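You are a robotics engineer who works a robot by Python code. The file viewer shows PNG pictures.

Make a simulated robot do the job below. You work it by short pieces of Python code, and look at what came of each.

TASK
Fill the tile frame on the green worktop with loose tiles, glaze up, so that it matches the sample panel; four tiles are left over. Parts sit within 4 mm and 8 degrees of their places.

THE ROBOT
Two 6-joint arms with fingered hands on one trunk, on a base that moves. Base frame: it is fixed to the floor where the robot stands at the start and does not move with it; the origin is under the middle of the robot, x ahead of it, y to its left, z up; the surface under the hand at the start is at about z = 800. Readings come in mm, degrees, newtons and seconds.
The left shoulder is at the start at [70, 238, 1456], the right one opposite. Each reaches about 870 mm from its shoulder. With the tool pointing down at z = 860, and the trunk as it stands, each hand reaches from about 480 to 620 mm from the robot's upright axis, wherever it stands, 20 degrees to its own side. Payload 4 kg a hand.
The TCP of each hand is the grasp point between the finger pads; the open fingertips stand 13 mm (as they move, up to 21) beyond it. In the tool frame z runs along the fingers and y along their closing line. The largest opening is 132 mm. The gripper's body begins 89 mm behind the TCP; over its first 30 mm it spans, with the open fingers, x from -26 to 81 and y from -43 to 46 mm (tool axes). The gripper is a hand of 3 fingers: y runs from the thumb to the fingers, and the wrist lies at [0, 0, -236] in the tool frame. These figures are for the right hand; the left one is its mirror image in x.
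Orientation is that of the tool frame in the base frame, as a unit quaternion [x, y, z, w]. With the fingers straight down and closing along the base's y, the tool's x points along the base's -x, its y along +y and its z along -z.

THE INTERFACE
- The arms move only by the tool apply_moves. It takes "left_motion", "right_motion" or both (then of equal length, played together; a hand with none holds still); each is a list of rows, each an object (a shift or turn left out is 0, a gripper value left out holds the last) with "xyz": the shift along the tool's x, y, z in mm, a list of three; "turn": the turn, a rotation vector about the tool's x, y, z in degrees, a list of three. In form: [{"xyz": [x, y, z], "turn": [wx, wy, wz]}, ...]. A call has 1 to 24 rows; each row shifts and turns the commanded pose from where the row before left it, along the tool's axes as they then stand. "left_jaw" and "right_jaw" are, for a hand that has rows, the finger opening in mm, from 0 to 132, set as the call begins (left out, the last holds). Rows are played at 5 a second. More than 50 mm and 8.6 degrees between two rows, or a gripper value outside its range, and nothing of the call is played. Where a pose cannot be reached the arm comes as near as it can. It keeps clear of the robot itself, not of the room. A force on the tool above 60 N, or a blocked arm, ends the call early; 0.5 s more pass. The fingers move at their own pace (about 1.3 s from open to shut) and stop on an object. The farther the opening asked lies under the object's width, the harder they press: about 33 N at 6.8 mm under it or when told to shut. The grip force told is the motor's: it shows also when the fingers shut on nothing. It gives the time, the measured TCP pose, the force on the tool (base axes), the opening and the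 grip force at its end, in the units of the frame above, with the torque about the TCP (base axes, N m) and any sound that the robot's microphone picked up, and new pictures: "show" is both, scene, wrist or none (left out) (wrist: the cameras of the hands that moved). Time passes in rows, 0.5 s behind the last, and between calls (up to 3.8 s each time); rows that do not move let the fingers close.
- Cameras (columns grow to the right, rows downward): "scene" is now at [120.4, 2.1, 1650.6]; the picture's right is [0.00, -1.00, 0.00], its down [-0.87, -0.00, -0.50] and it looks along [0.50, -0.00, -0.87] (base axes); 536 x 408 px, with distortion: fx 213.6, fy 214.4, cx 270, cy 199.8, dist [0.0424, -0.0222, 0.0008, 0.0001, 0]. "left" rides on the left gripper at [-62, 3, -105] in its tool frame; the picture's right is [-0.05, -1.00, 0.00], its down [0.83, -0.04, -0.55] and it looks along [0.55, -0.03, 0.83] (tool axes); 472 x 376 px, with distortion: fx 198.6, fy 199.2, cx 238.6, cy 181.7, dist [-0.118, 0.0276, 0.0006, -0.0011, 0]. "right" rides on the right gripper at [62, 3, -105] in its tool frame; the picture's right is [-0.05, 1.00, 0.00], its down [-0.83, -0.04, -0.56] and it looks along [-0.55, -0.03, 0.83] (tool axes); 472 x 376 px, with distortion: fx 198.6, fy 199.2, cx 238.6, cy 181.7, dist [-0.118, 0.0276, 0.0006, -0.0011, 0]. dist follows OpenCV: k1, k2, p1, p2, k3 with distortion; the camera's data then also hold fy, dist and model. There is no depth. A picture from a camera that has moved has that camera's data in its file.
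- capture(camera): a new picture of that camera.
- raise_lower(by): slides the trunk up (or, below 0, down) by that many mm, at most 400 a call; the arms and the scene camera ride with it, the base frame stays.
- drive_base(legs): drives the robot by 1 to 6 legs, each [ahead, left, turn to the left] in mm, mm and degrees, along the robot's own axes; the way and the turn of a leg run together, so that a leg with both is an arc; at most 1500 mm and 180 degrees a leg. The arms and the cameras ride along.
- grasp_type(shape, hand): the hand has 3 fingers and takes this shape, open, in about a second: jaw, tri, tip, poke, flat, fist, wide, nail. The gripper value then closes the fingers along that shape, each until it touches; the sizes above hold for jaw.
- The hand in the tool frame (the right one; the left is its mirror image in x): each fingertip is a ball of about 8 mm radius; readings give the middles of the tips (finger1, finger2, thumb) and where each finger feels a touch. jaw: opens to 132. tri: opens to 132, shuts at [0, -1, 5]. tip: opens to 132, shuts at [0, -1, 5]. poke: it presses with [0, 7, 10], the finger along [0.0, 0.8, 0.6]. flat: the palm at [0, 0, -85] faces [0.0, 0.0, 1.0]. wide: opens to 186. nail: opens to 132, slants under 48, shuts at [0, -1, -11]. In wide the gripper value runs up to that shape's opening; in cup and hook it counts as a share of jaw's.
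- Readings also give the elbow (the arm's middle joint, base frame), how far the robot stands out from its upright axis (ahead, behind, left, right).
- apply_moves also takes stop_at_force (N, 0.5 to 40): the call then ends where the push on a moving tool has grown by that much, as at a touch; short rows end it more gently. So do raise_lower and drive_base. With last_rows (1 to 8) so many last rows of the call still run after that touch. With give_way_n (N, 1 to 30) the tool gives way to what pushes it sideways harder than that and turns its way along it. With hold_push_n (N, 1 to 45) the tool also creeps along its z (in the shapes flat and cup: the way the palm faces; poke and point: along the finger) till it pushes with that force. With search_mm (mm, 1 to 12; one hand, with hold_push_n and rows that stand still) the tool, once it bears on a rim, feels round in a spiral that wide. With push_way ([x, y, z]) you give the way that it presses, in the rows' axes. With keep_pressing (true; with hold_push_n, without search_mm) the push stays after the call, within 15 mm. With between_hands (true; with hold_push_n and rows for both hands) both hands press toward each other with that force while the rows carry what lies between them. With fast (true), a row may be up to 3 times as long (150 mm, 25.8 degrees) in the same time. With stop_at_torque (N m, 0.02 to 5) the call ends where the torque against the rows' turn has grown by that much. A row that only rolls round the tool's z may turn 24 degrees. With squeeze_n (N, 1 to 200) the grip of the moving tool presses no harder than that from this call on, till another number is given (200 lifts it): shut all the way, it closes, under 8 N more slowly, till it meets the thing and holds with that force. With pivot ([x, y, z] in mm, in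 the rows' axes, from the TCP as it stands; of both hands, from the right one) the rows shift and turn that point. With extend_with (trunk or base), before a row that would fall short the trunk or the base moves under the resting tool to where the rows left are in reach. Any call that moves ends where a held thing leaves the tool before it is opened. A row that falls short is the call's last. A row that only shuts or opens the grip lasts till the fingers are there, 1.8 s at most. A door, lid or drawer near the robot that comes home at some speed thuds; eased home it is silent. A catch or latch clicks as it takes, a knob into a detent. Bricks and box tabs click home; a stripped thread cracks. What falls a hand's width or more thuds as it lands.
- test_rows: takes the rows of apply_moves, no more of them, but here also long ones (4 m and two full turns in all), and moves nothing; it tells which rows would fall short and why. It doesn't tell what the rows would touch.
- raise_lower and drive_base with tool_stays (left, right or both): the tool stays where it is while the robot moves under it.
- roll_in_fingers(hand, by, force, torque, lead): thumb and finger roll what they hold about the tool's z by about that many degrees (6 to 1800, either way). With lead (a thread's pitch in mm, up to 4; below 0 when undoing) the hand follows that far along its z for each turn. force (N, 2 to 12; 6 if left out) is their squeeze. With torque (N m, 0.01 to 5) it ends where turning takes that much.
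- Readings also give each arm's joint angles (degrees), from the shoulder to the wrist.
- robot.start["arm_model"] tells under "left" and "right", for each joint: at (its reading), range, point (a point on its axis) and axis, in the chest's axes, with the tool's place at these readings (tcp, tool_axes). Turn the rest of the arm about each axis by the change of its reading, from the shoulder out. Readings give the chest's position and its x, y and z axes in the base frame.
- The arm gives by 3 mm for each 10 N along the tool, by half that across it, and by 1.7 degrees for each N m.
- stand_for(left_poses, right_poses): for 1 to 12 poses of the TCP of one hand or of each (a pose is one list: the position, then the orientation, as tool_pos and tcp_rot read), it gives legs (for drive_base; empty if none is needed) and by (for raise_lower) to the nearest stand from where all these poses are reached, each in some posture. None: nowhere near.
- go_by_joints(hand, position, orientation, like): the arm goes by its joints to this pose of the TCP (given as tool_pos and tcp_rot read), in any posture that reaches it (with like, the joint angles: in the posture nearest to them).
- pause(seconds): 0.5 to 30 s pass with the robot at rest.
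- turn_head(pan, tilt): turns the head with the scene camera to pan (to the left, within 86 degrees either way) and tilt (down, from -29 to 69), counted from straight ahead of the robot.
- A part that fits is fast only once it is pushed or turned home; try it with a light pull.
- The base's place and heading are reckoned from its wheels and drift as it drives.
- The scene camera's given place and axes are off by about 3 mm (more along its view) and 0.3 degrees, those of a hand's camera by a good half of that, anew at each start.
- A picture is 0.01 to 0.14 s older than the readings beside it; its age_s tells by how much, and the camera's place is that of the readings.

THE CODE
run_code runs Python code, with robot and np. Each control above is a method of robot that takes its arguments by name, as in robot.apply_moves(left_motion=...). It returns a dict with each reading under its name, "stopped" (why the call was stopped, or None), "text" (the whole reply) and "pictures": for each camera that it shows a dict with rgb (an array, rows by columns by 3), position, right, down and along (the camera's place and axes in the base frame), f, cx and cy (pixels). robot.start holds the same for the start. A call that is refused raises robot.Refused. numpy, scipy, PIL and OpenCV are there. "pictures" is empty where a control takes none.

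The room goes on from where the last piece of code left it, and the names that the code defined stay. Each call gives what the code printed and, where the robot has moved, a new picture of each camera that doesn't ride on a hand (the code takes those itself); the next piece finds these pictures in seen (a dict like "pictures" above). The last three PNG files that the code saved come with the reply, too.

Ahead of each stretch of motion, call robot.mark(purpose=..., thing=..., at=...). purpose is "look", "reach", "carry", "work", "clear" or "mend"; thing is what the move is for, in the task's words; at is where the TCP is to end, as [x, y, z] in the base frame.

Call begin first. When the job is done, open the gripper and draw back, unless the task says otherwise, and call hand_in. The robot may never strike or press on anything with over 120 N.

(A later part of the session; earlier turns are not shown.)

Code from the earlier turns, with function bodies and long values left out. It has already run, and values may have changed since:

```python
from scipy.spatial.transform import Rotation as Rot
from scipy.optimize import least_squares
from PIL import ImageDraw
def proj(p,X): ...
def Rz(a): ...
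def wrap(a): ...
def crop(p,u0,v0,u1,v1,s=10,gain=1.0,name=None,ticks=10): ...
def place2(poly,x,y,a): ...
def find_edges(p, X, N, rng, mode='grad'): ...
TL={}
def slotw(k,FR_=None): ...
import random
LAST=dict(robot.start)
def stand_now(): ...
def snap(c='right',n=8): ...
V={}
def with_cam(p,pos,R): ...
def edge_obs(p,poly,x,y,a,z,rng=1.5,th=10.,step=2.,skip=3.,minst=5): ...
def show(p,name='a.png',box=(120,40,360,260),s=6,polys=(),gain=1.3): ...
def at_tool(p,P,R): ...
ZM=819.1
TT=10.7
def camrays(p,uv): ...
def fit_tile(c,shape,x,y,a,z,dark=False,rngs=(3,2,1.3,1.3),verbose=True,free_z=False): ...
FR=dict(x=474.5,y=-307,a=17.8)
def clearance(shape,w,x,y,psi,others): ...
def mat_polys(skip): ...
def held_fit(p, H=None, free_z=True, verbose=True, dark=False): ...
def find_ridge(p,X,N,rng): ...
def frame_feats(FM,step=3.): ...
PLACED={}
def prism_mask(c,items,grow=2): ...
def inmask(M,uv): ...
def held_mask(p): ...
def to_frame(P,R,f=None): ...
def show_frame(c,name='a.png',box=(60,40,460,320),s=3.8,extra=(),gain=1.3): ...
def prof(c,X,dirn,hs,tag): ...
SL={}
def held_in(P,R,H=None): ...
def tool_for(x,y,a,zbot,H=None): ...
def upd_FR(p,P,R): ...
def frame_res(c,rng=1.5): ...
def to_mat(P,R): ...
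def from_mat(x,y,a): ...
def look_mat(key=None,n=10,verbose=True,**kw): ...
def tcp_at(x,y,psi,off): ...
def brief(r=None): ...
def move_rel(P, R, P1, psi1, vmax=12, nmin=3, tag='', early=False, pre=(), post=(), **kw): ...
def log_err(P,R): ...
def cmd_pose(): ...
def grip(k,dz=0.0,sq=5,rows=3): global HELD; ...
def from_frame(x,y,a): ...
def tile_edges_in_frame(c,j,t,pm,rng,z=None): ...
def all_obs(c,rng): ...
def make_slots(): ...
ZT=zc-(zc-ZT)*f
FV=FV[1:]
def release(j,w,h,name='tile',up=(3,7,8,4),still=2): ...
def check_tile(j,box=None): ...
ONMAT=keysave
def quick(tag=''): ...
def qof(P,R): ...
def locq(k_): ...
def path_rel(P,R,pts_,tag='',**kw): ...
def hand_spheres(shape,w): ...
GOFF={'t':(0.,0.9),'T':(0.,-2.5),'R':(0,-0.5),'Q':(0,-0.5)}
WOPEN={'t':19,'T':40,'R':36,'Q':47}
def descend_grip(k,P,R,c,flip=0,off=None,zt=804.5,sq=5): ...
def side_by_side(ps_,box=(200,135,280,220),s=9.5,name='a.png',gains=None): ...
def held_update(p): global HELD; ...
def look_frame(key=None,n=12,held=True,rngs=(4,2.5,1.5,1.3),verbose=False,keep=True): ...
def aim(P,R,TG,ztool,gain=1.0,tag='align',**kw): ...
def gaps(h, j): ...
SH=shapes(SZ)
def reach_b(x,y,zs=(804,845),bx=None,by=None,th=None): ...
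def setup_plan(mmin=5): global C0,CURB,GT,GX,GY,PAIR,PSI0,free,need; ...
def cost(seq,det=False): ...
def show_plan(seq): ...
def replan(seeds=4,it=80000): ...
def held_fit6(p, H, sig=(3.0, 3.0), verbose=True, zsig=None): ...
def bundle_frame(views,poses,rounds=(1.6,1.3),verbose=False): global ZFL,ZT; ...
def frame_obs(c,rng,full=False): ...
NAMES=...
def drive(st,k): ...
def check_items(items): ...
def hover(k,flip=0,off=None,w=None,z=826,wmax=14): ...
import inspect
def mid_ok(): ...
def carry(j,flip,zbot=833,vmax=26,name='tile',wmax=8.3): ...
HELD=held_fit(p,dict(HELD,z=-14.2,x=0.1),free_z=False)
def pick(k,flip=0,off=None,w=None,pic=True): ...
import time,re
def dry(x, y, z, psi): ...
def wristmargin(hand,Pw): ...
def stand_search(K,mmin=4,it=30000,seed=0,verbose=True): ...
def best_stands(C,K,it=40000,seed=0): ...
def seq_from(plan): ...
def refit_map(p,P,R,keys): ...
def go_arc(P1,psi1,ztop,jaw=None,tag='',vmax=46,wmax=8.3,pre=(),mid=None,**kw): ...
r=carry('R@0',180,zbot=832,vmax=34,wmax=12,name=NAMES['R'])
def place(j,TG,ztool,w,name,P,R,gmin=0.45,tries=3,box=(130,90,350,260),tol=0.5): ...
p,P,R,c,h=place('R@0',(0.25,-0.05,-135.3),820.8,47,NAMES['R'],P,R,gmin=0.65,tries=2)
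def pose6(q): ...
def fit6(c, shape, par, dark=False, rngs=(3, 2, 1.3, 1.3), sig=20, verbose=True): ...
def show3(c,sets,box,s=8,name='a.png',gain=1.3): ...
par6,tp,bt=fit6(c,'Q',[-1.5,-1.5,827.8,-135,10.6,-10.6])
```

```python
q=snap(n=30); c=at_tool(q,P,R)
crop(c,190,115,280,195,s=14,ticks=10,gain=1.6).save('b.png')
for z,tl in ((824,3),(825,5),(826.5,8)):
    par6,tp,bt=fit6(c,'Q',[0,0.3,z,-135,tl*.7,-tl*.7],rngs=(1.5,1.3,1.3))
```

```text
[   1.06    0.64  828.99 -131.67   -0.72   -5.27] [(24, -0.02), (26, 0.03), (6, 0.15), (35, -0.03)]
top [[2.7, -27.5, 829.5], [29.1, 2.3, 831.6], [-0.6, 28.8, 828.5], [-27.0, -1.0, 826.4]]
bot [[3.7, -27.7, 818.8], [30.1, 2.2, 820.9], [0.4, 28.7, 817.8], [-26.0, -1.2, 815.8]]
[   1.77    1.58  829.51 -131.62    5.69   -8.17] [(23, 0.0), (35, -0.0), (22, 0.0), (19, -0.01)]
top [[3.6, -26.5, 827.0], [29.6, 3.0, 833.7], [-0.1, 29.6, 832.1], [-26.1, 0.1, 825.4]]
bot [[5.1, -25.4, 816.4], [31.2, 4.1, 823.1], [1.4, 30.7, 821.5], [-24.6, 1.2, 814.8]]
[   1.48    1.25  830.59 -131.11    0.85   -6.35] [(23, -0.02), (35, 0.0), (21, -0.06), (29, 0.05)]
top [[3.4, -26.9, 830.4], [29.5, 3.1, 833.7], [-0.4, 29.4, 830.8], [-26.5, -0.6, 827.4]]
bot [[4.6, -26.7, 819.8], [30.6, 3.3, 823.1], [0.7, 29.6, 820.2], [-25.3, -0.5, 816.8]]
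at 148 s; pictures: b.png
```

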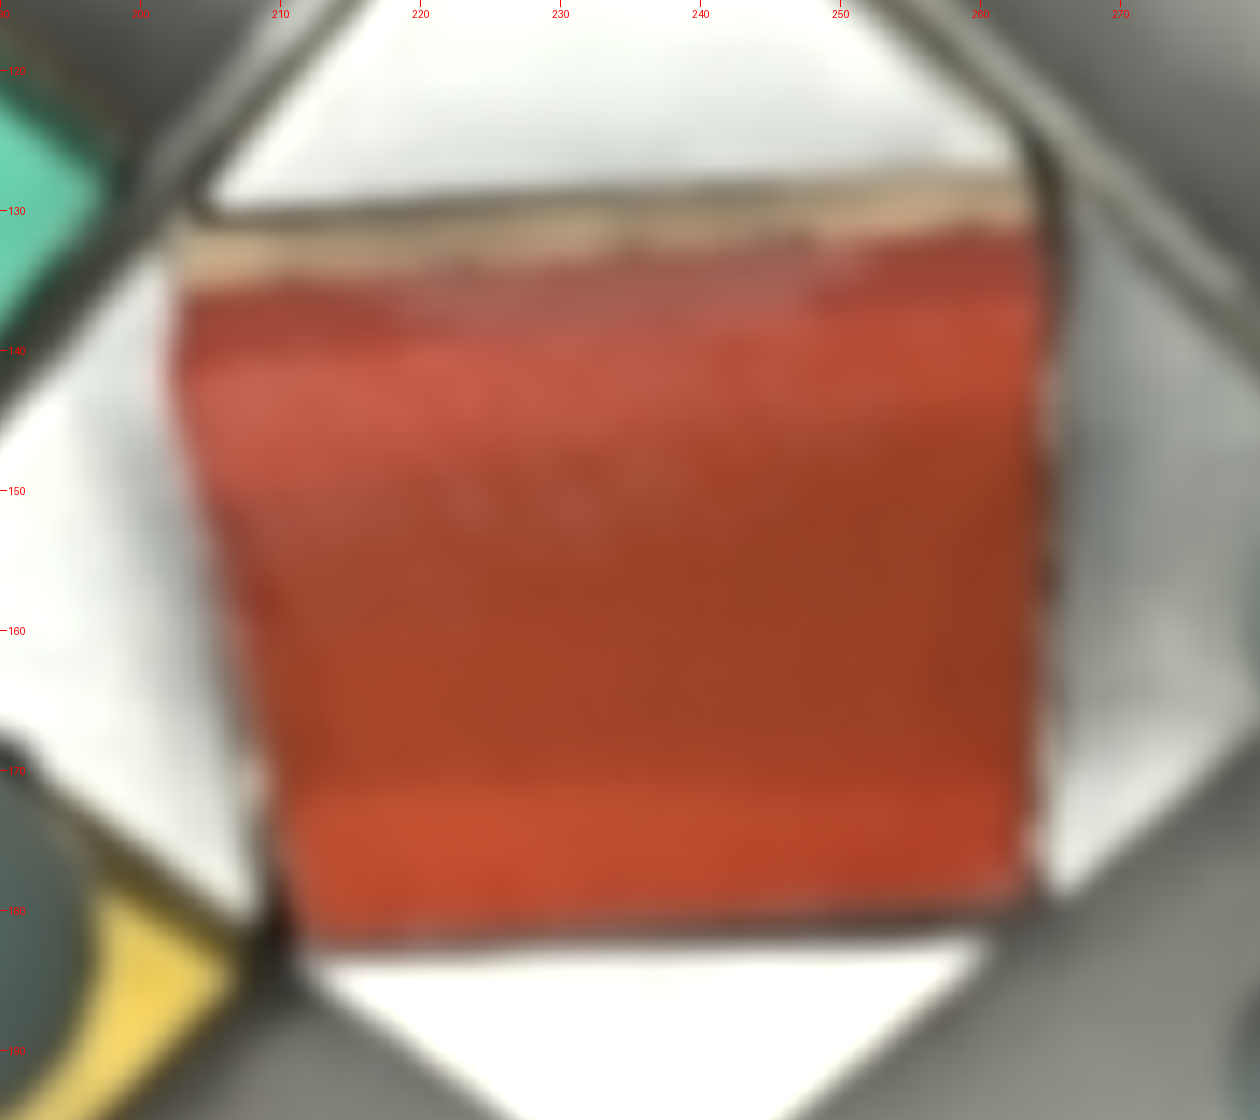

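```python
def pnp(c,obj,uv,par):
    f=lambda q:(proj(c,q[:3]+obj@pose6(q).T)-uv).ravel()
    s=least_squares(f,np.array(par,float)); print(s.x.round(2),s.fun.round(1)); return s.x
hh=20.05
# tile axes at yaw -135: tile x = (-.7,-.7) near side; tile y = (.7,-.7) right side
obj=np.array([[-hh,-hh,0],[-hh,hh,0],[hh,hh,0],[hh,-hh,0],[-hh,-hh,-TT],[-hh,hh,-TT]])
uv=np.array([[202,141],[264.6,136],[263.5,179.3],[211.8,182.7],[202.7,130.7],[263.8,127.3]])
print(proj(c,np.array([[20,20,ZT]])))
q6=pnp(c,obj,uv,[0,0,826,-135,5,-5]); 
tp=q6[:3]+obj[:4]@pose6(q6).T; bt=tp-TT*pose6(q6)[:,2]; print(tp.round(1),bt.round(1))
for j in ('s@0','s@1','s@2','s@3'): t=PLACED[j]; print(j,place2(SH['t'],t['x'],t['y'],t['a']).round(1).tolist())
show3(c,[(tp,'yellow'),(bt,'cyan')],(190,115,280,195),s=10)
```

```text
[[233.18309192 118.2711309 ]]
[  -0.61   -0.93  827.07 -133.29   10.91   -9.91] [-0.5 -0.3  0.6  0.4 -0.1  0.1  0.  -0.1  0.5  0.4 -0.6 -0.5]
[[ -1.9  26.9 832.3]
 [ 27.3  -0.6 832.1]
 [  0.7 -28.8 821.9]
 [-28.5  -1.3 822.1]] [[ -0.1  28.9 821.9]
 [ 29.1   1.5 821.7]
 [  2.5 -26.8 811.5]
 [-26.7   0.7 811.7]]
s@0 [[29.0, 28.8], [2.0, 28.8], [29.0, 1.9]]
s@1 [[-28.1, 29.2], [-28.8, 2.2], [-1.2, 28.5]]
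s@2 [[-29.4, -28.8], [-2.4, -29.0], [-29.2, -1.8]]
s@3 [[29.2, -29.3], [29.3, -2.3], [2.3, -29.2]]
at 148 s; pictures: a.png
```

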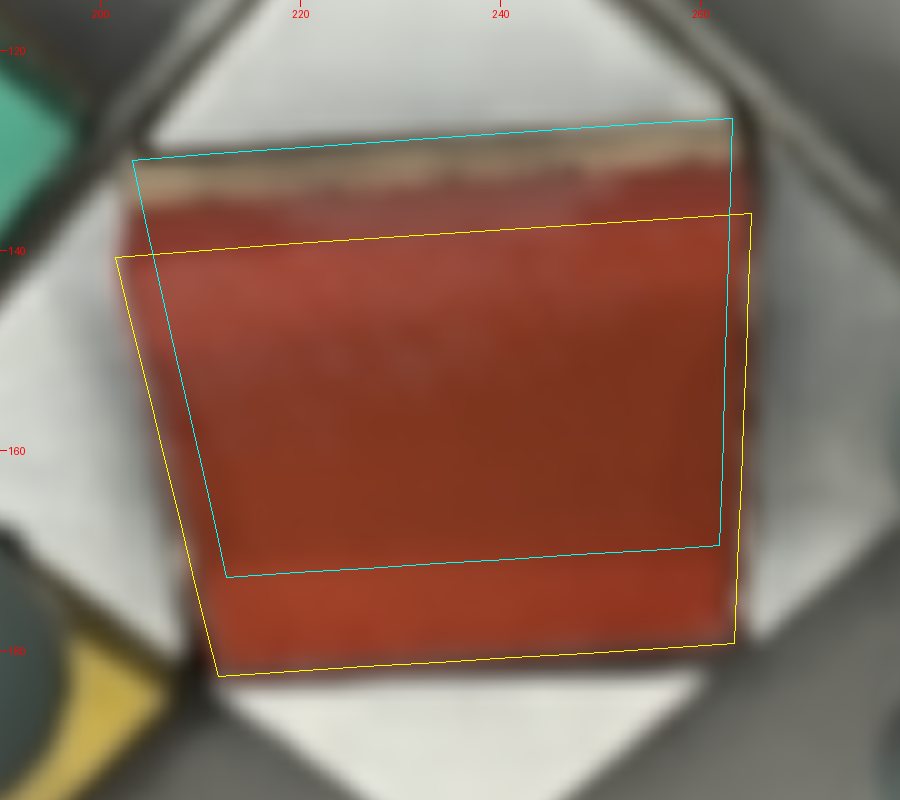

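```python
PLACED['R@0']['bad']=True
print(LAST['right_fingertips'])
u=np.array([1,1,0])/2**.5; v=np.array([1,-1,0])/2**.5; ez=np.array([0,0,1.])
f2=np.array(LAST['right_fingertips'][1]); offs=R@f2; print(offs)
ballS=29.8*u+5*v; TS=ballS-offs; TS[2]=821.4
x,y,_=from_frame(TS[0],TS[1],0); robot.mark(purpose='mend',thing=NAMES['R'],at=[float(x),float(y),821.])
d=TS-P; pts=[P+np.r_[d[:2]*f,d[2]*g] for f,g in ((.2,0),(.55,.05),(.87,.2),(1,.5),(1,.8),(1,1))]
r=path_rel(P,R,pts,tag='mend')
p,P,R,c=look_frame(held=False); b=P+R@f2; print('ball u,v,z',b@u,b@v,b[2])
show3(c,[(tp,'yellow')],(150,130,370,280),s=5)
```

```text
[[11.5, 31.6, -10.7], [-12.2, 32.1, -11.3], [-0.4, -32.5, -12.7]]
[ 14.42234974 -31.18521311  11.24358978]
t=149.4 pos=[469.6, -253.5, 822.8] yaw=-116.2 F=[0.0, -0.7, 0.3] w=48.6 gf=0.0 touch=None q=[-58, 70, 0, 67, 109, -32, 9] 
tool [  9.76  48.63 823.44] -134.36 [0.08 0.17] tile  n=414 inl=0.83 d=[-0.47  0.18  0.37]
ball u,v,z 29.411504552237066 4.761337529321129 834.6649338127816
at 149 s; pictures: scene, a.png
```

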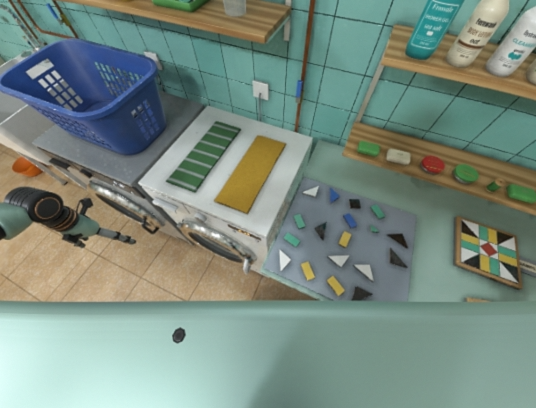

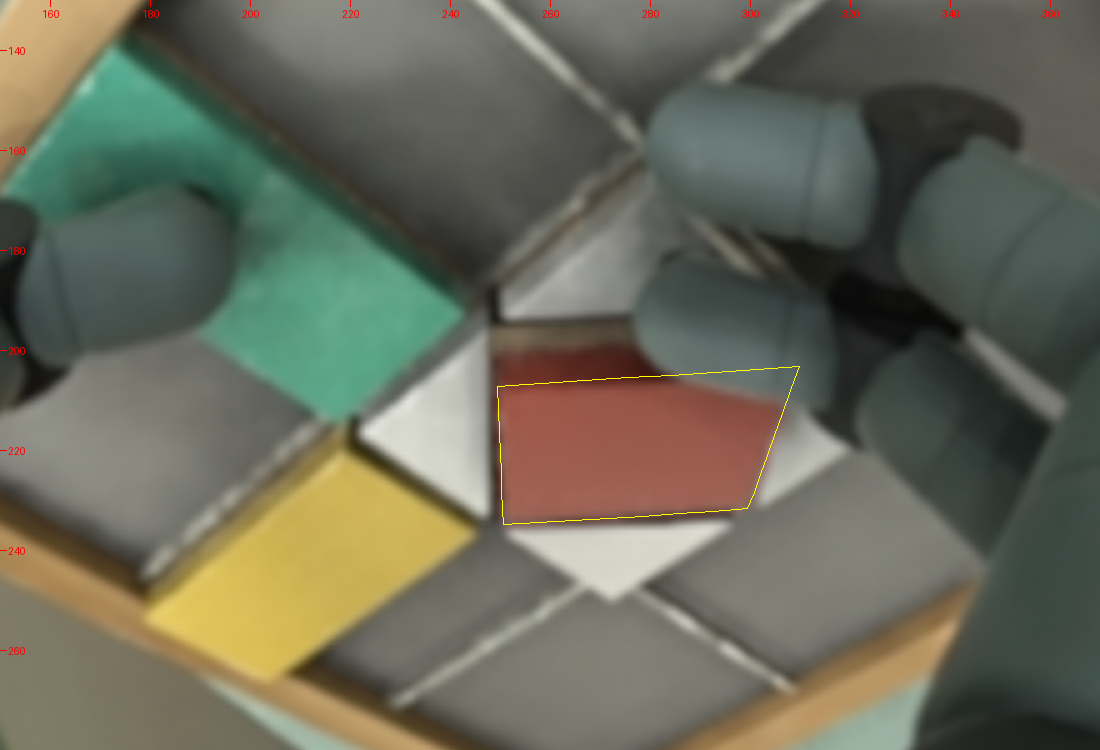

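```python
r=path_rel(P,R,[P-1.0*u-1.8*ez,P-2.6*u-2.3*ez,P-4.0*u-2.3*ez,P-4.7*u-2.3*ez],tag='nudge'); print(r['text'].split('head pan')[-1])
p,P,R,c=look_frame(held=False); b=P+R@f2; print('ball u,v,z',b@u,b@v,b[2])
show3(c,[(tp,'yellow'),(np.c_[place2(SH['Q'],0,0,45),np.full(4,ZT)],'cyan')],(200,160,340,260),s=8)
```

```text
t=150.4 pos=[466.6, -257.2, 819.4] yaw=-116.4 F=[-0.6, 0.4, 2.2] w=48.4 gf=0.1 touch=[None, None, [-0.8, -28.2, -2.8]] q=[-56, 69, 0, 65, 108, -33, 8] 
, tilt: [0.1, 60.0]
tool [  6.72  45.94 820.3 ] -134.37 [0.04 0.19] tile  n=413 inl=0.82 d=[0.47 0.28 0.13]
ball u,v,z 25.35695449188721 4.520039026083931 831.5127365467591
at 150 s; pictures: scene, a.png
```

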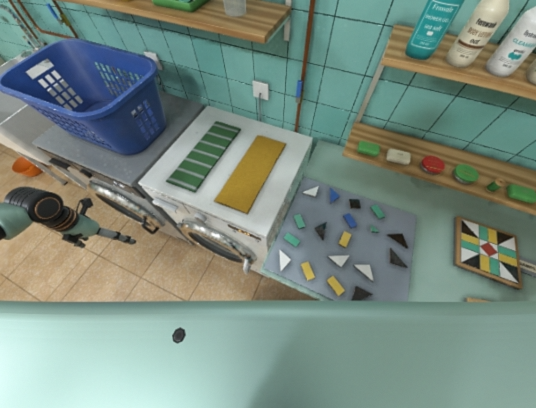

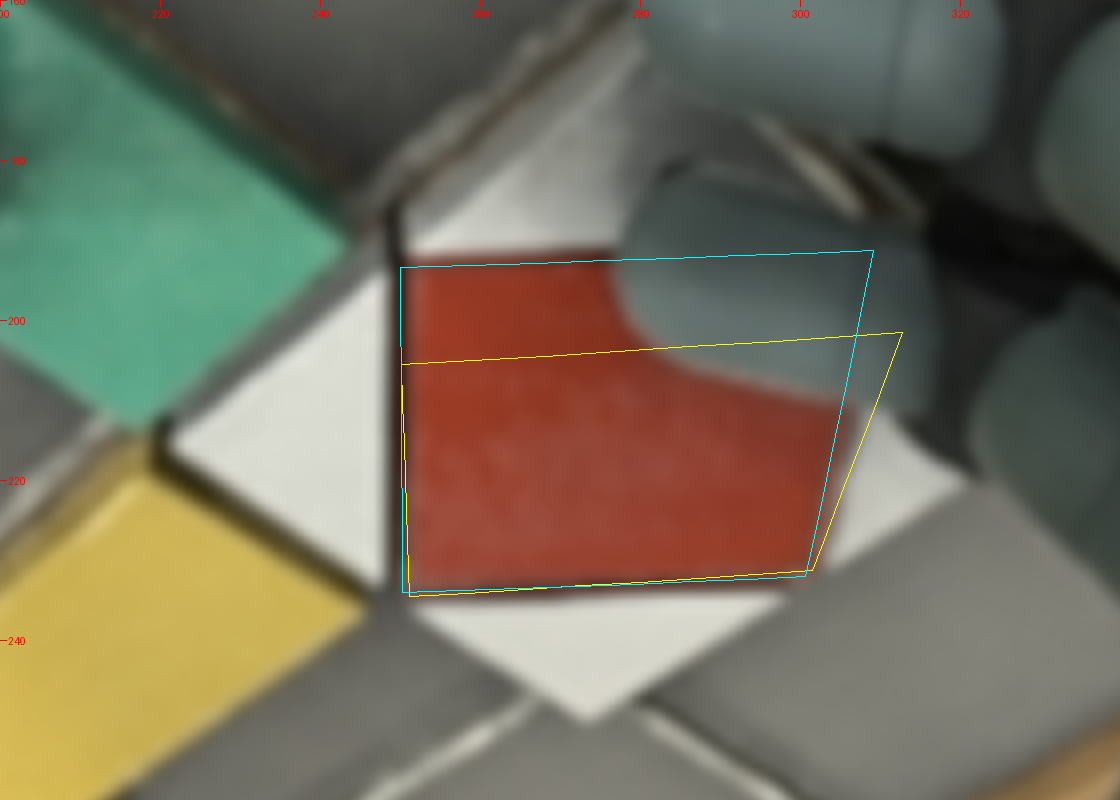

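```python
q=snap(n=30); c=at_tool(q,P,R)
par,per=fit_tile(c,'Q',1.2,0,45,ZT,rngs=(1.5,1.3,1.3)); print(gaps(par[:3],'R@0'))
par6,tp2,bt2=fit6(c,'Q',[par[0],par[1],ZT,par[2],0,0],rngs=(1.3,1.3))
crop(c,230,175,330,255,s=12,ticks=10,gain=1.5).save('a.png')
```

```text
tile [  2.47  -1.06  43.67 822.58] [None, (15, 0.42), (15, -0.05), (11, 0.37)] mad 0.33
{'-x': 3.79, '+x': -1.15, '-y': 0.26, '+y': 2.38, 's@1': 3.98, 's@0': 0.42, 's@3': -0.46, 's@2': 2.89}
[  6.59   9.63 834.17  44.29   4.36  -1.36] [(23, 0.01), (6, -0.08), (14, 0.08), (14, -0.02)]
top [[6.9, 37.8, 836.3], [-21.6, 10.0, 833.5], [6.3, -18.5, 832.0], [34.8, 9.3, 834.8]]
bot [[7.2, 38.6, 825.7], [-21.4, 10.8, 822.9], [6.5, -17.7, 821.4], [35.0, 10.1, 824.1]]
at 150 s; pictures: a.png
```

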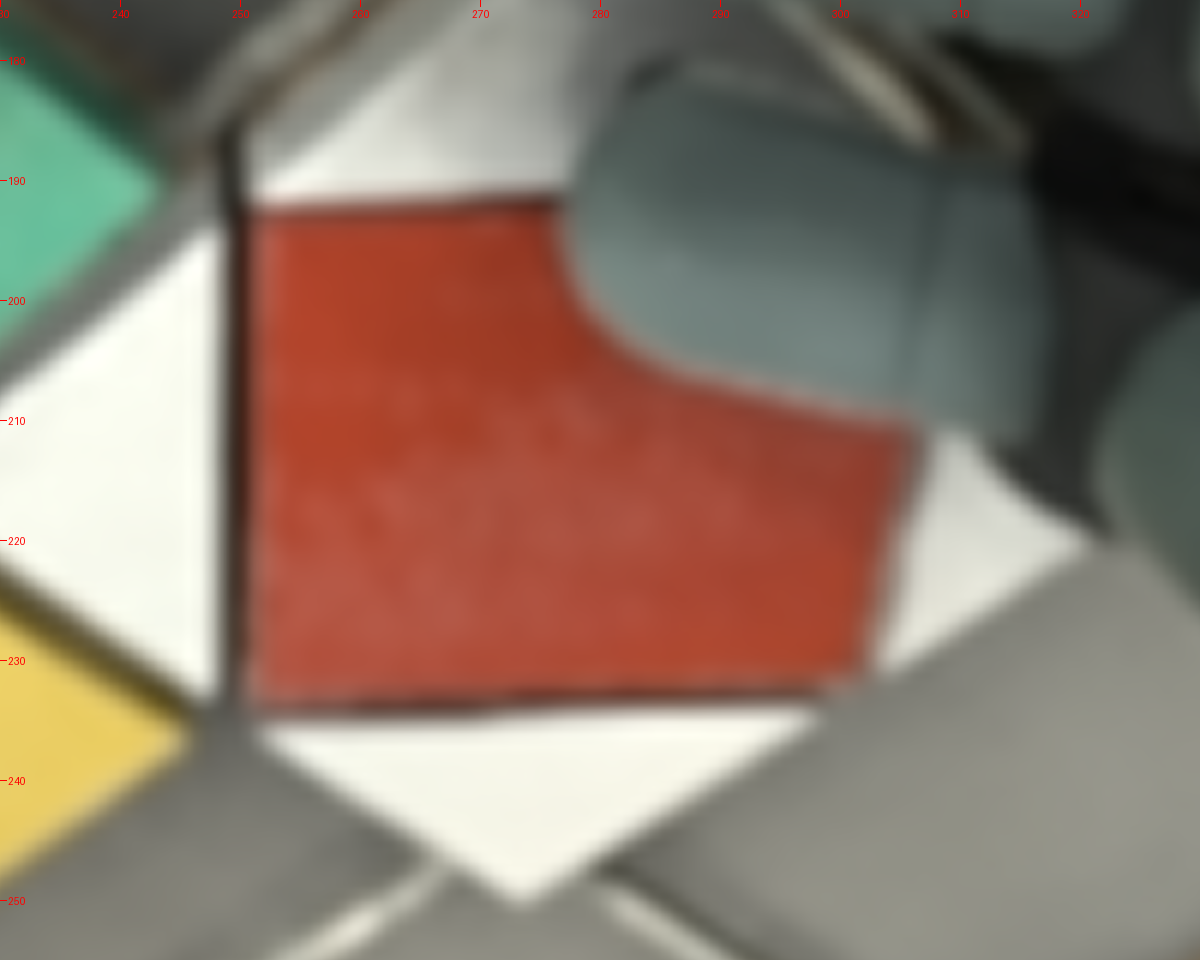

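```python
s_=inspect.getsource(find_edges).replace("g=np.linalg.norm(G,axis=-1);","g=np.linalg.norm(G,axis=-1) if p.get('wv') is None else -(G@p['wv']);")
exec(s_)
WV={'R':np.array([1,-1,0.])*1.2,'G':np.array([-1,1,0.])*1.2,'Y':np.array([.5,.5,-1.])*1.2,'W':np.ones(3)/1.73,'s':np.ones(3)/1.73,'B':None}
cc=dict(c,wv=WV['R'])
par,per=fit_tile(cc,'Q',0.6,0,45,ZT,rngs=(2,1.3,1.3)); print(gaps(par[:3],'R@0'))
par6,tp2,bt2=fit6(cc,'Q',[par[0],par[1],ZT,par[2],0,0],rngs=(1.3,1.3))
q=V['R0h']; print([ (k,np.round([H_[a] for a in 'xyza'],2)) for k,H_ in (('plain',held_fit(q,dict(HELD,x=0,y=-.6,z=-14.3))),('col',held_fit(dict(q,wv=WV['R']),dict(HELD,x=0,y=-.6,z=-14.3))))])
q=[f for f in FV if f.get('held') and f['held']['k']=='RD'][-1]; held_fit(dict(q,wv=WV['R']),dict(HELD,x=0,y=-.6,z=-14.3)); held_fit(dict(q,wv=WV['R']),dict(HELD,x=0,y=-.6,z=-14.3),free_z=False); held_fit(q,dict(HELD,x=0,y=-.6,z=-14.3),free_z=False)
```

```text
tile [  1.25  -0.12  44.4  822.58] [None, (35, -0.0), (16, 0.0), None] mad 0.1
{'-x': 2.57, '+x': 0.06, '-y': 1.2, '+y': 1.43, 's@1': 2.22, 's@0': 0.86, 's@3': 1.3, 's@2': 2.9}
[  7.78  11.65 831.35  41.98  -3.85   7.84] [(34, -0.01), (13, -0.01)]
top [[9.1, 39.8, 829.3], [-20.1, 13.3, 835.1], [6.4, -16.5, 833.4], [35.7, 10.0, 827.6]]
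bot [[7.7, 39.0, 818.7], [-21.6, 12.5, 824.5], [5.0, -17.2, 822.9], [34.2, 9.3, 817.0]]
held [  0.11  -0.63 -14.59  -1.06] [(3, 0.16), (32, -0.02), (16, 0.02), (35, -0.0)]
held [ -0.29  -0.74 -14.1   -0.77] [(3, -0.41), (32, 0.15), (14, -0.09), (35, 0.0)]
[('plain', array([  0.11,  -0.63, -14.59,  -1.06])), ('col', array([ -0.29,  -0.74, -14.1 ,  -0.77]))]
held [ -0.22  -0.64 -14.23  -0.32] [(5, -1.21), (33, -0.0), (17, -0.1), (35, -0.0)]
held [ -0.18  -0.6  -14.3   -0.29] [(2, -1.16), (33, -0.01), (17, -0.08), (35, 0.0)]
held [ -0.1   -0.63 -14.3   -0.54] [(3, -1.12), (33, -0.17), (17, -0.08), (34, -0.52)]
at 150 s; pictures: none, as the robot has not moved
```

```python
PLACED['R@0'].update(x=par[0],y=par[1],a=par[2],bad=True)
bx,by,th,_=stand_now(); DZ=-50
g=np.meshgrid(np.arange(-200,141,10),np.arange(-100,480,10),np.arange(0,61,2),indexing='ij'); GX,GY,GT=[np.r_[v,a.ravel()] for v,a in zip((bx,by,th),g)]
need=[k for k in TL if k in ONMAT and k[0]!='x']; free=[j for j in SL if j not in PLACED]
def mm(x,y,a,n,zs):
    m,be=reach_b(x,y,zs=zs,bx=GX,by=GY,th=GT); return np.minimum(m,np.max([169-abs(wrap(be-a-360/n*i-90)) for i in range(n)],0))
MT={k:mm(*from_mat(TL[k]['x'],TL[k]['y'],TL[k]['a']),2 if TL[k]['s']=='R' else 1,(804,835)) for k in need}
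MS={j:mm(*slotw(j)[:3],2 if SL[j]['s']=='R' else 1,(812,843)) for j in free}
print({k:round(float(m[0])) for k,m in MT.items()},{k:round(float(m[0])) for k,m in MS.items()})
import itertools
AT=np.stack([MT[k]>=4.5 for k in need],1); AS=np.stack([MS[j]>=4.5 for j in free],1)
code=np.packbits(np.c_[AT,AS],axis=1); un,idx=np.unique(code,axis=0,return_index=True); B=np.c_[AT,AS][idx]
keep=[i for i in range(len(B)) if not ((B>=B[i]).all(1).sum()>1)]; print(len(B),len(keep))
SETS=[(idx[i],B[i,:14],B[i,14:]) for i in keep]
for i,a,b in SETS: print((int(GX[i]),int(GY[i]),int(GT[i])),' '.join(k for k,f in zip(need,a) if f),'|',' '.join(k for k,f in zip(free,b) if f))
```

```text
B@3 G@3 Y@3
(100, 260, 14) W3 B1 B2 G1 | W@0 B@0 G@0 Y@0 Y@1 B@2 G@2 W@3 B@3 G@3 Y@3
(120, 300, 8) W3 B1 B2 G1 | W@0 B@0 G@0 Y@0 W@1 B@1 Y@1 B@2 G@2 G@3 Y@3
(-10, 170, 26) W3 B1 B2 B4 Y2 | W@0 B@0 G@0 Y@0 Y@1 W@2 B@2 G@2 W@3 B@3 G@3 Y@3
(-30, 150, 28) W3 B1 B2 B4 Y2 | W@0 B@0 G@0 Y@0 W@1 Y@1 W@2 B@2 G@2 B@3 G@3 Y@3
(-20, 180, 24) W3 B1 B2 B4 Y2 | W@0 B@0 G@0 Y@0 W@1 B@1 Y@1 B@2 G@2 G@3 Y@3
(-80, 120, 46) W3 B1 B2 B4 Y2 Y3 Y4 | W@0 B@0 G@0 Y@0 G@3 Y@3
(-70, 160, 40) W3 B1 B2 B4 G4 Y2 Y4 | W@0 B@0 G@0 Y@0 Y@1 B@2
(80, 250, 20) W3 B1 B2 B4 G1 | W@0 B@0 G@0 Y@0 Y@1 B@2 W@3 B@3 G@3 Y@3
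(140, 310, 14) W3 B1 B2 B4 G1 | W@0 B@0 G@0 Y@0 Y@1 W@2 B@2 G@2 B@3 G@3 Y@3
(110, 320, 10) W3 B1 B2 B4 G1 | W@0 B@0 G@0 Y@0 W@1 B@1 Y@1 W@2 G@2
(110, 290, 22) W3 B1 B2 B4 G1 Y2 | W@0 G@0 Y@0 W@2 B@2 B@3 G@3 Y@3
(60, 220, 26) W3 B1 B2 B4 G1 Y2 | W@0 B@0 G@0 Y@0 B@2 W@3 B@3 G@3 Y@3
(120, 300, 20) W3 B1 B2 B4 G1 Y2 | W@0 B@0 G@0 Y@0 W@2 G@3 Y@3
(70, 250, 22) W3 B1 B2 B4 G1 Y2 | W@0 B@0 G@0 Y@0 Y@1 B@2 B@3 G@3 Y@3
(60, 290, 24) W3 B1 B2 B4 G1 Y2 | W@0 B@0 G@0 Y@0 Y@1 W@2 G@2
(-20, 250, 24) W3 B1 B2 B3 B4 Y2 | W@0 B@0 G@0 W@1 B@1 Y@1 G@2
(-20, 160, 32) W3 B1 B2 B3 B4 Y2 | W@0 B@0 G@0 Y@0 Y@1 B@2 W@3 B@3 G@3 Y@3
(-20, 190, 28) W3 B1 B2 B3 B4 Y2 | W@0 B@0 G@0 Y@0 Y@1 B@2 G@2 G@3 Y@3
(-30, 210, 26) W3 B1 B2 B3 B4 Y2 | W@0 B@0 G@0 Y@0 W@1 Y@1 B@2 G@2
(-30, 270, 26) W3 B1 B2 B3 B4 Y2 Y4 | W@0 B@0 W@1 B@1 Y@1 G@2
(10, 260, 28) W3 B1 B2 B3 B4 Y2 Y4 | W@0 B@0 G@0 Y@1 W@2 G@2
(-30, 250, 26) W3 B1 B2 B3 B4 Y2 Y4 | W@0 B@0 G@0 W@1 Y@1 G@2
(-40, 130, 40) W3 B1 B2 B3 B4 Y2 Y4 | W@0 B@0 G@0 Y@0 W@3 B@3 G@3 Y@3
(0, 240, 34) W3 B1 B2 B3 B4 Y2 Y4 | W@0 B@0 G@0 Y@0 W@2
(-40, 200, 32) W3 B1 B2 B3 B4 Y2 Y4 | W@0 B@0 G@0 Y@0 Y@1 G@2
(-40, 170, 36) W3 B1 B2 B3 B4 Y2 Y4 | W@0 B@0 G@0 Y@0 Y@1 B@2 G@3 Y@3
(-50, 120, 44) W3 B1 B2 B3 B4 G4 Y2 Y4 | W@0 G@0 Y@0 W@3 B@3 G@3
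(-60, 140, 42) W3 B1 B2 B3 B4 G4 Y2 Y4 | W@0 B@0 G@0 Y@0 G@3 Y@3
(-70, 130, 46) W3 B1 B2 B3 B4 G4 Y2 Y3 Y4 | W@0 G@0 Y@0 G@3 Y@3
(-70, 200, 40) W3 B1 B2 B3 B4 G4 Y2 Y3 Y4 | W@0 B@0 G@0 Y@1
(-80, 140, 46) W3 B1 B2 B3 B4 G4 Y2 Y3 Y4 | W@0 B@0 G@0 Y@0 B@2 Y@3
(10, 180, 40) W3 B1 B2 B3 B4 G3 Y2 | Y@0 W@3 B@3 G@3
(-30, 290, 28) W3 B1 B2 B3 B4 G3 Y2 Y4 | W@0 W@1 Y@1
(0, 190, 38) W3 B1 B2 B3 B4 G3 Y2 Y4 | W@0 G@0 Y@0 B@3 G@3 Y@3
(0, 200, 36) W3 B1 B2 B3 B4 G3 Y2 Y4 | W@0 G@0 Y@0 B@2 G@3 Y@3
(-10, 230, 38) W3 B1 B2 B3 B4 G3 Y2 Y4 | W@0 G@0 Y@0 W@2
(-20, 230, 36) W3 B1 B2 B3 B4 G3 Y2 Y4 | W@0 B@0 G@0 W@2
(-40, 240, 36) W3 B1 B2 B3 B4 G3 Y2 Y4 | W@0 B@0 G@0 Y@1 G@2
(-10, 210, 36) W3 B1 B2 B3 B4 G3 Y2 Y4 | W@0 B@0 G@0 Y@0 B@2 Y@3
(-40, 320, 32) W3 B1 B2 B3 B4 G3 Y2 Y3 Y4 | W@1 B@1 Y@1
(-40, 190, 44) W3 B1 B2 B3 B4 G3 G4 Y2 Y4 | W@0 G@0 Y@0
(-40, 320, 34) W3 B1 B2 B3 B4 G3 G4 Y2 Y3 Y4 | B@1 Y@1
(-50, 330, 36) W3 B1 B2 B3 B4 G3 G4 Y2 Y3 Y4 | W@1 B@1
(-60, 240, 40) W3 B1 B2 B3 B4 G3 G4 Y2 Y3 Y4 | W@0 B@0 Y@1 G@2
(-60, 210, 44) W3 B1 B2 B3 B4 G3 G4 Y2 Y3 Y4 | W@0 B@0 G@0
(30, 190, 36) W3 B1 B2 B3 B4 G1 Y2 | Y@0 W@3 B@3 G@3
(30, 220, 34) W3 B1 B2 B3 B4 G1 Y2 | W@0 G@0 Y@0 B@2 B@3 G@3 Y@3
(50, 280, 28) W3 B1 B2 B3 B4 G1 Y2 | W@0 B@0 G@0 Y@0 W@2
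(30, 230, 36) W3 B1 B2 B3 B4 G1 Y2 Y4 | G@0 Y@0 B@2 G@3 Y@3
(30, 240, 34) W3 B1 B2 B3 B4 G1 Y2 Y4 | W@0 G@0 Y@0 Y@3
(20, 250, 36) W3 B1 B2 B3 B4 G1 Y2 Y4 | W@0 G@0 Y@0 W@2
(40, 310, 28) W3 B1 B2 B3 B4 G1 Y2 Y4 | W@0 B@0 G@0 Y@1 G@2
(40, 280, 30) W3 B1 B2 B3 B4 G1 Y2 Y4 | W@0 B@0 G@0 Y@0
(20, 200, 42) W3 B1 B2 B3 B4 G1 G3 Y2 Y4 | B@3 G@3
(10, 210, 42) W3 B1 B2 B3 B4 G1 G3 Y2 Y4 | Y@0 Y@3
(10, 200, 42) W3 B1 B2 B3 B4 G1 G3 Y2 Y4 | Y@0 G@3
(10, 230, 40) W3 B1 B2 B3 B4 G1 G3 Y2 Y4 | G@0 Y@0
(20, 330, 34) W3 B1 B2 B3 B4 G1 G3 Y2 Y4 | W@0 Y@1
(20, 290, 36) W3 B1 B2 B3 B4 G1 G3 Y2 Y4 | W@0 G@0 G@2
(0, 270, 42) W3 B1 B2 B3 B4 G1 G3 G4 Y2 Y3 Y4 | W@0 G@0
(-160, 150, 42) W3 W4 B2 B4 Y3 Y4 | B@0 W@1 B@1 Y@1 G@2
(-130, 90, 48) W3 W4 B2 B4 Y3 Y4 | W@0 B@0 G@0 Y@1 B@2
(-110, 70, 50) W3 W4 B2 B4 Y2 Y3 Y4 | W@0 B@0 G@0 Y@0 G@3 Y@3
(-110, 100, 50) W3 W4 B2 B4 Y2 Y3 Y4 | W@0 B@0 G@0 Y@0 B@2 Y@3
(-120, 240, 40) W3 W4 B2 B3 B4 G4 Y2 Y3 Y4 | W@1 B@1 Y@1
(-110, 180, 46) W3 W4 B2 B3 B4 G4 Y2 Y3 Y4 | W@0 B@0 Y@1 G@2
(-100, 160, 48) W3 W4 B2 B3 B4 G4 Y2 Y3 Y4 | W@0 B@0 G@0
(-100, 290, 40) W3 W4 B2 B3 B4 G3 G4 Y2 Y3 Y4 | W@1 B@1
(-50, 320, 40) W3 W4 B1 B2 B3 B4 G3 G4 Y2 Y3 Y4 | B@1
(-50, 340, 38) W3 W4 B1 B2 B3 B4 G3 G4 Y2 Y3 Y4 | W@1
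(-90, -20, 44) W2 W3 B2 B4 | W@0 B@0 G@0 Y@0 W@1 Y@1 W@3 B@3 G@3 Y@3
(-140, 30, 56) W2 W3 B2 B4 Y3 Y4 | W@0 B@0 G@0 Y@0 G@3 Y@3
(-120, -20, 52) W2 W3 B2 B4 Y3 Y4 | W@0 B@0 G@0 Y@0 Y@1 W@3 B@3 G@3
(-90, 40, 50) W2 W3 B2 B4 Y2 Y3 Y4 | W@0 B@0 G@0 Y@0 W@3 B@3 G@3
(-20, -90, 50) W2 W3 B1 B2 | W@0 B@0 G@0 Y@0 W@1 Y@1 B@3
(-50, 10, 44) W2 W3 B1 B2 B4 | W@0 B@0 G@0 Y@0 Y@1 W@3 B@3
(-70, 40, 48) W2 W3 B1 B2 B4 Y2 Y4 | W@0 B@0 G@0 Y@0 W@3 B@3
(-80, 80, 50) W2 W3 B1 B2 B4 Y2 Y3 Y4 | W@0 G@0 Y@0 B@3 G@3
(-80, 60, 50) W2 W3 B1 B2 B4 Y2 Y3 Y4 | W@0 G@0 Y@0 W@3 B@3
(90, 350, 14) W2 W3 B1 B2 B4 G1 Y2 | W@0 G@0 W@1 B@1 Y@1 G@2
(140, 450, 4) W2 W3 B1 B2 B4 G1 Y2 Y4 | B@0 W@1
(90, 370, 14) W2 W3 B1 B2 B4 G1 Y2 Y4 | W@0 W@1 B@1 Y@1
(130, 380, 14) W2 W3 B1 B2 B4 G1 Y2 Y4 | W@0 G@0 Y@1
(70, 410, 14) W2 W3 B1 B2 B3 B4 Y2 Y4 | W@1 B@1 Y@1
(-60, 110, 48) W2 W3 B1 B2 B3 B4 G4 Y2 Y4 | Y@0 B@3 G@3
(-50, 110, 48) W2 W3 B1 B2 B3 B4 G4 Y2 Y4 | Y@0 W@3 B@3
(-60, 70, 56) W2 W3 B1 B2 B3 B4 G4 Y2 Y3 Y4 | W@3 B@3
(-60, 100, 50) W2 W3 B1 B2 B3 B4 G4 Y2 Y3 Y4 | Y@0 B@3
(-80, 110, 50) W2 W3 B1 B2 B3 B4 G4 Y2 Y3 Y4 | W@0 G@0 Y@0 G@3
(-20, 170, 46) W2 W3 B1 B2 B3 B4 G3 Y2 Y4 | Y@0 G@3
(-30, 160, 48) W2 W3 B1 B2 B3 B4 G3 G4 Y2 Y4 | G@3
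(-20, 130, 52) W2 W3 B1 B2 B3 B4 G3 G4 Y2 Y4 | W@3 B@3
(-30, 200, 46) W2 W3 B1 B2 B3 B4 G3 G4 Y2 Y3 Y4 | G@0 Y@0
(140, 450, 12) W2 W3 B1 B2 B3 B4 G1 Y2 Y4 | W@1 Y@1
(0, 190, 46) W2 W3 B1 B2 B3 B4 G1 G3 Y2 Y4 | G@3
(10, 160, 46) W2 W3 B1 B2 B3 B4 G1 G3 Y2 Y4 | W@3 B@3
(-10, 150, 54) W2 W3 B1 B2 B3 B4 G1 G3 G4 Y2 Y3 Y4 | B@3
(0, 210, 48) W2 W3 B1 B2 B3 B4 G1 G3 G4 Y2 Y3 Y4 | Y@0
(-10, 240, 48) W2 W3 B1 B2 B3 B4 G1 G3 G4 Y2 Y3 Y4 | G@0
(-130, 60, 54) W2 W3 W4 B2 B4 Y3 Y4 | W@0 B@0 G@0 Y@0 Y@3
(-100, 90, 52) W2 W3 W4 B2 B4 Y2 Y3 Y4 | W@0 G@0 Y@0 G@3 Y@3
(-90, 50, 52) W2 W3 W4 B2 B4 Y2 Y3 Y4 | W@0 G@0 Y@0 W@3 B@3
(-130, 80, 54) W2 W3 W4 B2 B4 Y2 Y3 Y4 | W@0 B@0 G@0 B@2
(-110, 60, 52) W2 W3 W4 B2 B4 Y2 Y3 Y4 | W@0 B@0 G@0 Y@0 G@3
(-90, 50, 54) W2 W3 W4 B1 B2 B4 Y2 Y3 Y4 | Y@0 W@3 B@3
(-70, 60, 58) W2 W3 W4 B1 B2 B3 B4 Y2 Y3 Y4 | W@3 B@3
(-70, 60, 60) W2 W3 W4 B1 B2 B3 B4 G4 Y2 Y3 Y4 | W@3
(-90, 90, 56) W2 W3 W4 B1 B2 B3 B4 G4 Y2 Y3 Y4 | Y@0 G@3
(-90, 110, 52) W2 W3 W4 B1 B2 B3 B4 G4 Y2 Y3 Y4 | W@0 G@0 Y@0 Y@3
(-40, 110, 58) W2 W3 W4 B1 B2 B3 B4 G3 G4 Y2 Y3 Y4 | B@3
(-80, 250, 48) W2 W3 W4 B1 B2 B3 B4 G3 G4 Y2 Y3 Y4 | Y@1
(-60, 140, 56) W2 W3 W4 B1 B2 B3 B4 G3 G4 Y2 Y3 Y4 | Y@0
(-70, 190, 50) W2 W3 W4 B1 B2 B3 B4 G3 G4 Y2 Y3 Y4 | W@0 G@0
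(-80, 210, 48) W2 W3 W4 B1 B2 B3 B4 G3 G4 Y2 Y3 Y4 | W@0 B@0
(-20, 270, 52) W2 W3 W4 B1 B2 B3 B4 G1 G3 G4 Y2 Y3 Y4 | W@0
(140, 300, 30) W1 W3 B1 B2 B4 G1 Y2 | B@3
(120, 310, 26) W1 W3 B1 B2 B4 G1 Y2 | G@0 Y@0 W@2
(110, 330, 24) W1 W3 B1 B2 B4 G1 Y2 | W@0 G@0 Y@0 G@2
(100, 360, 22) W1 W3 B1 B2 B4 G1 Y2 Y4 | W@0 G@0 Y@1
(110, 330, 26) W1 W3 B1 B2 B4 G1 Y2 Y4 | W@0 G@0 Y@0
(90, 310, 32) W1 W3 B1 B2 B3 B4 G1 Y2 Y4 | G@0 Y@0
(140, 440, 22) W1 W3 B1 B2 B3 B4 G1 Y2 Y4 | B@0 W@1 Y@1
(100, 400, 18) W1 W3 B1 B2 B3 B4 G1 Y2 Y4 | W@0 W@1 B@1 Y@1
(90, 330, 28) W1 W3 B1 B2 B3 B4 G1 Y2 Y4 | W@0 G@0 G@2
(90, 420, 26) W1 W3 B1 B2 B3 B4 G1 Y2 Y3 Y4 | B@0 W@1
(60, 390, 30) W1 W3 B1 B2 B3 B4 G1 G3 Y2 Y3 Y4 | B@1 Y@1
(80, 400, 32) W1 W3 B1 B2 B3 B4 G1 G3 Y2 Y3 Y4 | B@0 Y@1
(30, 390, 34) W1 W3 B1 B2 B3 B4 G1 G3 G4 Y2 Y3 Y4 | W@1
(20, 460, 30) W1 W3 W4 B1 B2 B3 B4 G3 G4 Y2 Y3 Y4 | 
(50, 370, 40) W1 W2 W3 B1 B2 B3 G1 G3 G4 Y2 Y3 Y4 | B@0
(110, 450, 12) W1 W2 W3 B1 B2 B3 B4 G1 Y2 Y4 | W@1
(40, 290, 44) W1 W2 W3 B1 B2 B3 B4 G1 G3 Y2 Y3 Y4 | G@0
(30, 360, 40) W1 W2 W3 B1 B2 B3 B4 G1 G3 G4 Y2 Y3 Y4 | Y@1
(20, 310, 46) W1 W2 W3 B1 B2 B3 B4 G1 G3 G4 Y2 Y3 Y4 | W@0
(0, 330, 48) W1 W2 W3 W4 B1 B2 B3 G1 G3 G4 Y2 Y3 Y4 |
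at 150 s; pictures: none, as the robot has not moved
```

```python
tb=lambda a:int(sum(1<<i for i,f in enumerate(a) if f))
S0=(0,AT[0],AS[0]); print([k for k,f in zip(need,AT[0]) if f],[k for k,f in zip(free,AS[0]) if f])
ALL=[S0]+SETS; TB=[tb(s[1]) for s in ALL]; SB=[tb(s[2]) for s in ALL]; FULL=(1<<14)-1; X=np.array([[GX[s[0]],GY[s[0]],5*GT[s[0]]] for s in ALL])
cls={cl:([i for i,k in enumerate(need) if k[0]==cl],[i for i,k in enumerate(free) if k[0]==cl]) for cl in 'WBGY'}
from functools import lru_cache
def opts(order,cl):
    ti,si=cls[cl]; out={}
    T=[sum((TB[s]>>i&1)<<n for n,s in enumerate(order)) for i in ti]; S=[sum((SB[s]>>i&1)<<n for n,s in enumerate(order)) for i in si]
    return opts2(tuple(T),tuple(S),len(order))
@lru_cache(None)
def opts2(T,S,K):
    out={}
    for pm in itertools.permutations(range(len(S))):
        ms=[0]
        for a,b in enumerate(pm):
            if T[a]&S[b]: continue
            br=[n for n in range(K-1) if T[a]>>n&1 and S[b]>>(n+1)&1]
            ms=[m|1<<n for m in ms for n in br if not m>>n&1]
            if not ms: break
        for m in ms: out.setdefault(m,pm)
    return out
t0=time.time(); sols=[]; N=len(ALL); TBa=np.array(TB); SBa=np.array(SB); cnt=0
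for a in range(1,N):
    for b in range(a+1,N):
        ok=np.where(((TB[0]|TB[a]|TB[b]|TBa)==FULL)&((SB[0]|SB[a]|SB[b]|SBa)==FULL))[0]
        for c_ in ok[ok>b]:
            cnt+=1
            for od in itertools.permutations((a,b,int(c_))):
                od=(0,)+od; st_={0:(0,{})}
                for cl in 'WBGY':
                    o=opts(od,cl); n_={}
                    for m,(cs,asg) in st_.items():
                        for m2,pm in o.items():
                            if not m&m2:
                                c2=cs+bin(m2).count('1')*(3 if cl in 'WB' else 1)
                                if (m|m2) not in n_ or c2<n_[m|m2][0]: n_[m|m2]=(c2,dict(asg,**{cl:(pm,m2)}))
                    st_=n_
                    if not st_: break
                if st_:
                    cs,asg=min(st_.values(),key=lambda v:v[0]); sols.append((cs+np.linalg.norm(np.diff(X[list(od)],axis=0),axis=1).sum()/150,cs,od,asg))
    if time.time()-t0>150: print('cut',a); break
sols.sort(key=lambda s:s[0]); print(cnt,len(sols),time.time()-t0)
for s in sols[:4]:
    print(round(s[0],1),s[1],[tuple(int(v) for v in X[i]/[1,1,5]) for i in s[2]])
    print('   ',[(need[cls[cl][0][a]],free[cls[cl][1][b]],''.join(str(n) for n,i in enumerate(s[2]) if TB[i]>>cls[cl][0][a]&1 and SB[i]>>cls[cl][1][b]&1) or 'bridge%d'%m) for cl,(pm,m) in s[3].items() for a,b in enumerate(pm)])
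```

```text
['W3', 'B1', 'B2', 'B3', 'B4', 'G1', 'Y2', 'Y4'] ['W@0', 'B@0', 'G@0', 'G@2']
1962 0 0.19333553314208984
at 150 s; pictures: none, as the robot has not moved
```

```python
def evalod(od):
    st_={0:(0,{})}
    for cl in 'WBGY':
        o=opts(od,cl); n_={}
        for m,(cs,asg) in st_.items():
            for m2,pm in o.items():
                if not m&m2:
                    c2=cs+bin(m2).count('1')*(3 if cl in 'WB' else 1)
                    if (m|m2) not in n_ or c2<n_[m|m2][0]: n_[m|m2]=(c2,dict(asg,**{cl:(pm,m2)}))
            if not o: n_[m]=(cs+12,dict(asg))
        st_=n_ or {m:(cs+12,asg) for m,(cs,asg) in st_.items()}
    cs,asg=min(st_.values(),key=lambda v:v[0]); unc=28-bin(np.bitwise_or.reduce([TB[i] for i in od])).count('1')-bin(np.bitwise_or.reduce([SB[i] for i in od])).count('1')
    return (cs+3*unc+np.linalg.norm(np.diff(X[list(od)],axis=0),axis=1).sum()/150,cs,od,asg)
def search(K,tmax=40):
    rnd=random.Random(1); res={}; t0=time.time()
    while time.time()-t0<tmax:
        od=(0,)+tuple(rnd.randrange(1,N) for _ in range(K)); e=evalod(od)
        for i in range(6000):
            T=4*(0.03)**(i/6000); o2=list(od); a=rnd.randrange(1,K+1)
            if rnd.random()<.15: b=rnd.randrange(1,K+1); o2[a],o2[b]=o2[b],o2[a]
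            else: o2[a]=rnd.randrange(1,N)
            e2=evalod(tuple(o2))
            if e2[0]<e[0] or rnd.random()<np.exp((e[0]-e2[0])/T): od,e=tuple(o2),e2; res[od]=e
    return sorted(res.values(),key=lambda s:s[0])
sols=search(4)
def pr(s):
    print(round(s[0],1),s[1],[tuple(int(v) for v in X[i]/[1,1,5]) for i in s[2]])
    print('   ',[(need[cls[cl][0][a]],free[cls[cl][1][b]],''.join(str(n) for n,i in enumerate(s[2]) if TB[i]>>cls[cl][0][a]&1 and SB[i]>>cls[cl][1][b]&1) or 'bridge%d'%m) for cl,(pm,m) in s[3].items() for a,b in enumerate(pm)])
for s in sols[:3]: pr(s)
for s in [s for s in sols if s[1]==0][:2]: pr(s)
for i in sols[0][2]: print(' '.join(k for k,f in zip(need,ALL[i][1]) if f),'|',' '.join(k for k,f in zip(free,ALL[i][2]) if f))
```

```text
4.4 1 [(61, 303, 27), (120, 310, 26), (10, 160, 46), (-50, 140, 28), (-90, 110, 52)]
    [('W1', 'W@2', '1'), ('W2', 'W@3', '2'), ('W3', 'W@1', '3'), ('W4', 'W@0', '4'), ('B1', 'B@0', '0'), ('B2', 'B@1', '3'), ('B3', 'B@3', '2'), ('B4', 'B@2', '3'), ('G1', 'G@2', '0'), ('G3', 'G@3', 'bridge4'), ('G4', 'G@0', '4'), ('Y2', 'Y@1', '3'), ('Y3', 'Y@0', '4'), ('Y4', 'Y@3', '4')]
4.4 1 [(61, 303, 27), (30, 390, 34), (-50, 140, 28), (-50, 110, 48), (-90, 110, 52)]
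    [('W1', 'W@1', '1'), ('W2', 'W@3', '3'), ('W3', 'W@2', '2'), ('W4', 'W@0', '4'), ('B1', 'B@0', '0'), ('B2', 'B@1', '2'), ('B3', 'B@3', '3'), ('B4', 'B@2', '2'), ('G1', 'G@2', '0'), ('G3', 'G@3', 'bridge2'), ('G4', 'G@0', '4'), ('Y2', 'Y@1', '2'), ('Y3', 'Y@0', '4'), ('Y4', 'Y@3', '4')]
4.6 1 [(61, 303, 27), (30, 390, 34), (0, 200, 36), (-50, 140, 28), (-90, 50, 52)]
    [('W1', 'W@1', '1'), ('W2', 'W@0', '4'), ('W3', 'W@2', '3'), ('W4', 'W@3', '4'), ('B1', 'B@0', '0'), ('B2', 'B@1', '3'), ('B3', 'B@2', '2'), ('B4', 'B@3', '4'), ('G1', 'G@2', '0'), ('G3', 'G@0', '2'), ('G4', 'G@3', 'bridge2'), ('Y2', 'Y@1', '3'), ('Y3', 'Y@0', '4'), ('Y4', 'Y@3', '2')]
W3 B1 B2 B3 B4 G1 Y2 Y4 | W@0 B@0 G@0 G@2
W1 W3 B1 B2 B4 G1 Y2 | G@0 Y@0 W@2
W2 W3 B1 B2 B3 B4 G1 G3 Y2 Y4 | W@3 B@3
W3 B2 B4 Y2 | W@0 B@0 G@0 Y@0 W@1 B@1 Y@1 W@2 B@2 G@2 G@3 Y@3
W2 W3 W4 B1 B2 B3 B4 G4 Y2 Y3 Y4 | W@0 G@0 Y@0 Y@3
at 150 s; pictures: none, as the robot has not moved
```

```python
PLAN=[(None,[('B1','B@0',0,0),('G1','G@2',180,0)]),((30,390,34),[('W1','W@1',0,0),('G4','bridge',180,0)]),((0,200,36),[('G4','G@3',180,0),('G3','G@0',180,180),('B3','B@2',0,0),('Y4','Y@3',180,0)]),((-50,140,28),[('W3','W@2',0,0),('B2','B@1',0,0),('Y2','Y@1',0,180)]),((-90,50,52),[('W2','W@0',0,0),('B4','B@3',0,0),('W4','W@3',0,0),('Y3','Y@0',0,0)])]
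GOFF['T']=(0,-3.0); WOPEN['T']=38
t=TL['B1']; x,y=tcp_at(t['x'],t['y'],t['a'],GOFF['T']); print(clearance('nail',38,x,y,t['a'],mat_polys('B1')))
p,P,R,c=hover('B1')
par,per=fit_tile(c,'T',t['x'],t['y'],t['a'],ZM,dark=True); print(t)
show(c,box=(90,60,390,260),s=4.5,polys=[(q,ZM,'yellow') for q in mat_polys('').values()],gain=1.5)
```

```text
(3.8, 'B2')
rows 12 turn 12 bow 75 margins [ 10.  49.  99.  61.  56.  35. 139.] 11.7
t=153.8 pos=[647.6, 62.8, 826.5] yaw=-104.3 F=[0.6, -0.2, -0.1] w=37.5 gf=0.1 touch=None q=[1, 36, 0, 76, 36, -79, 34] 
loc {'n': 62, 'mad': 0.2202148150219085, 'inl': 0.7096774193548387, 'd': array([-0.04,  0.06, -0.26,  0.03,  0.06, -0.19])}
tool [647.6   63.62 826.53] -104.82 [ 0.04 -0.04]
tile [ 643.72   64.93 -104.12  818.88] [None, (53, 0.01), (25, 0.0)] mad 0.1
{'s': 'T', 'x': np.float64(643.8438798138959), 'y': np.float64(64.90529731183301), 'a': np.float64(-104.54963474285083), 'fit': True}
at 154 s; pictures: scene, a.png
```

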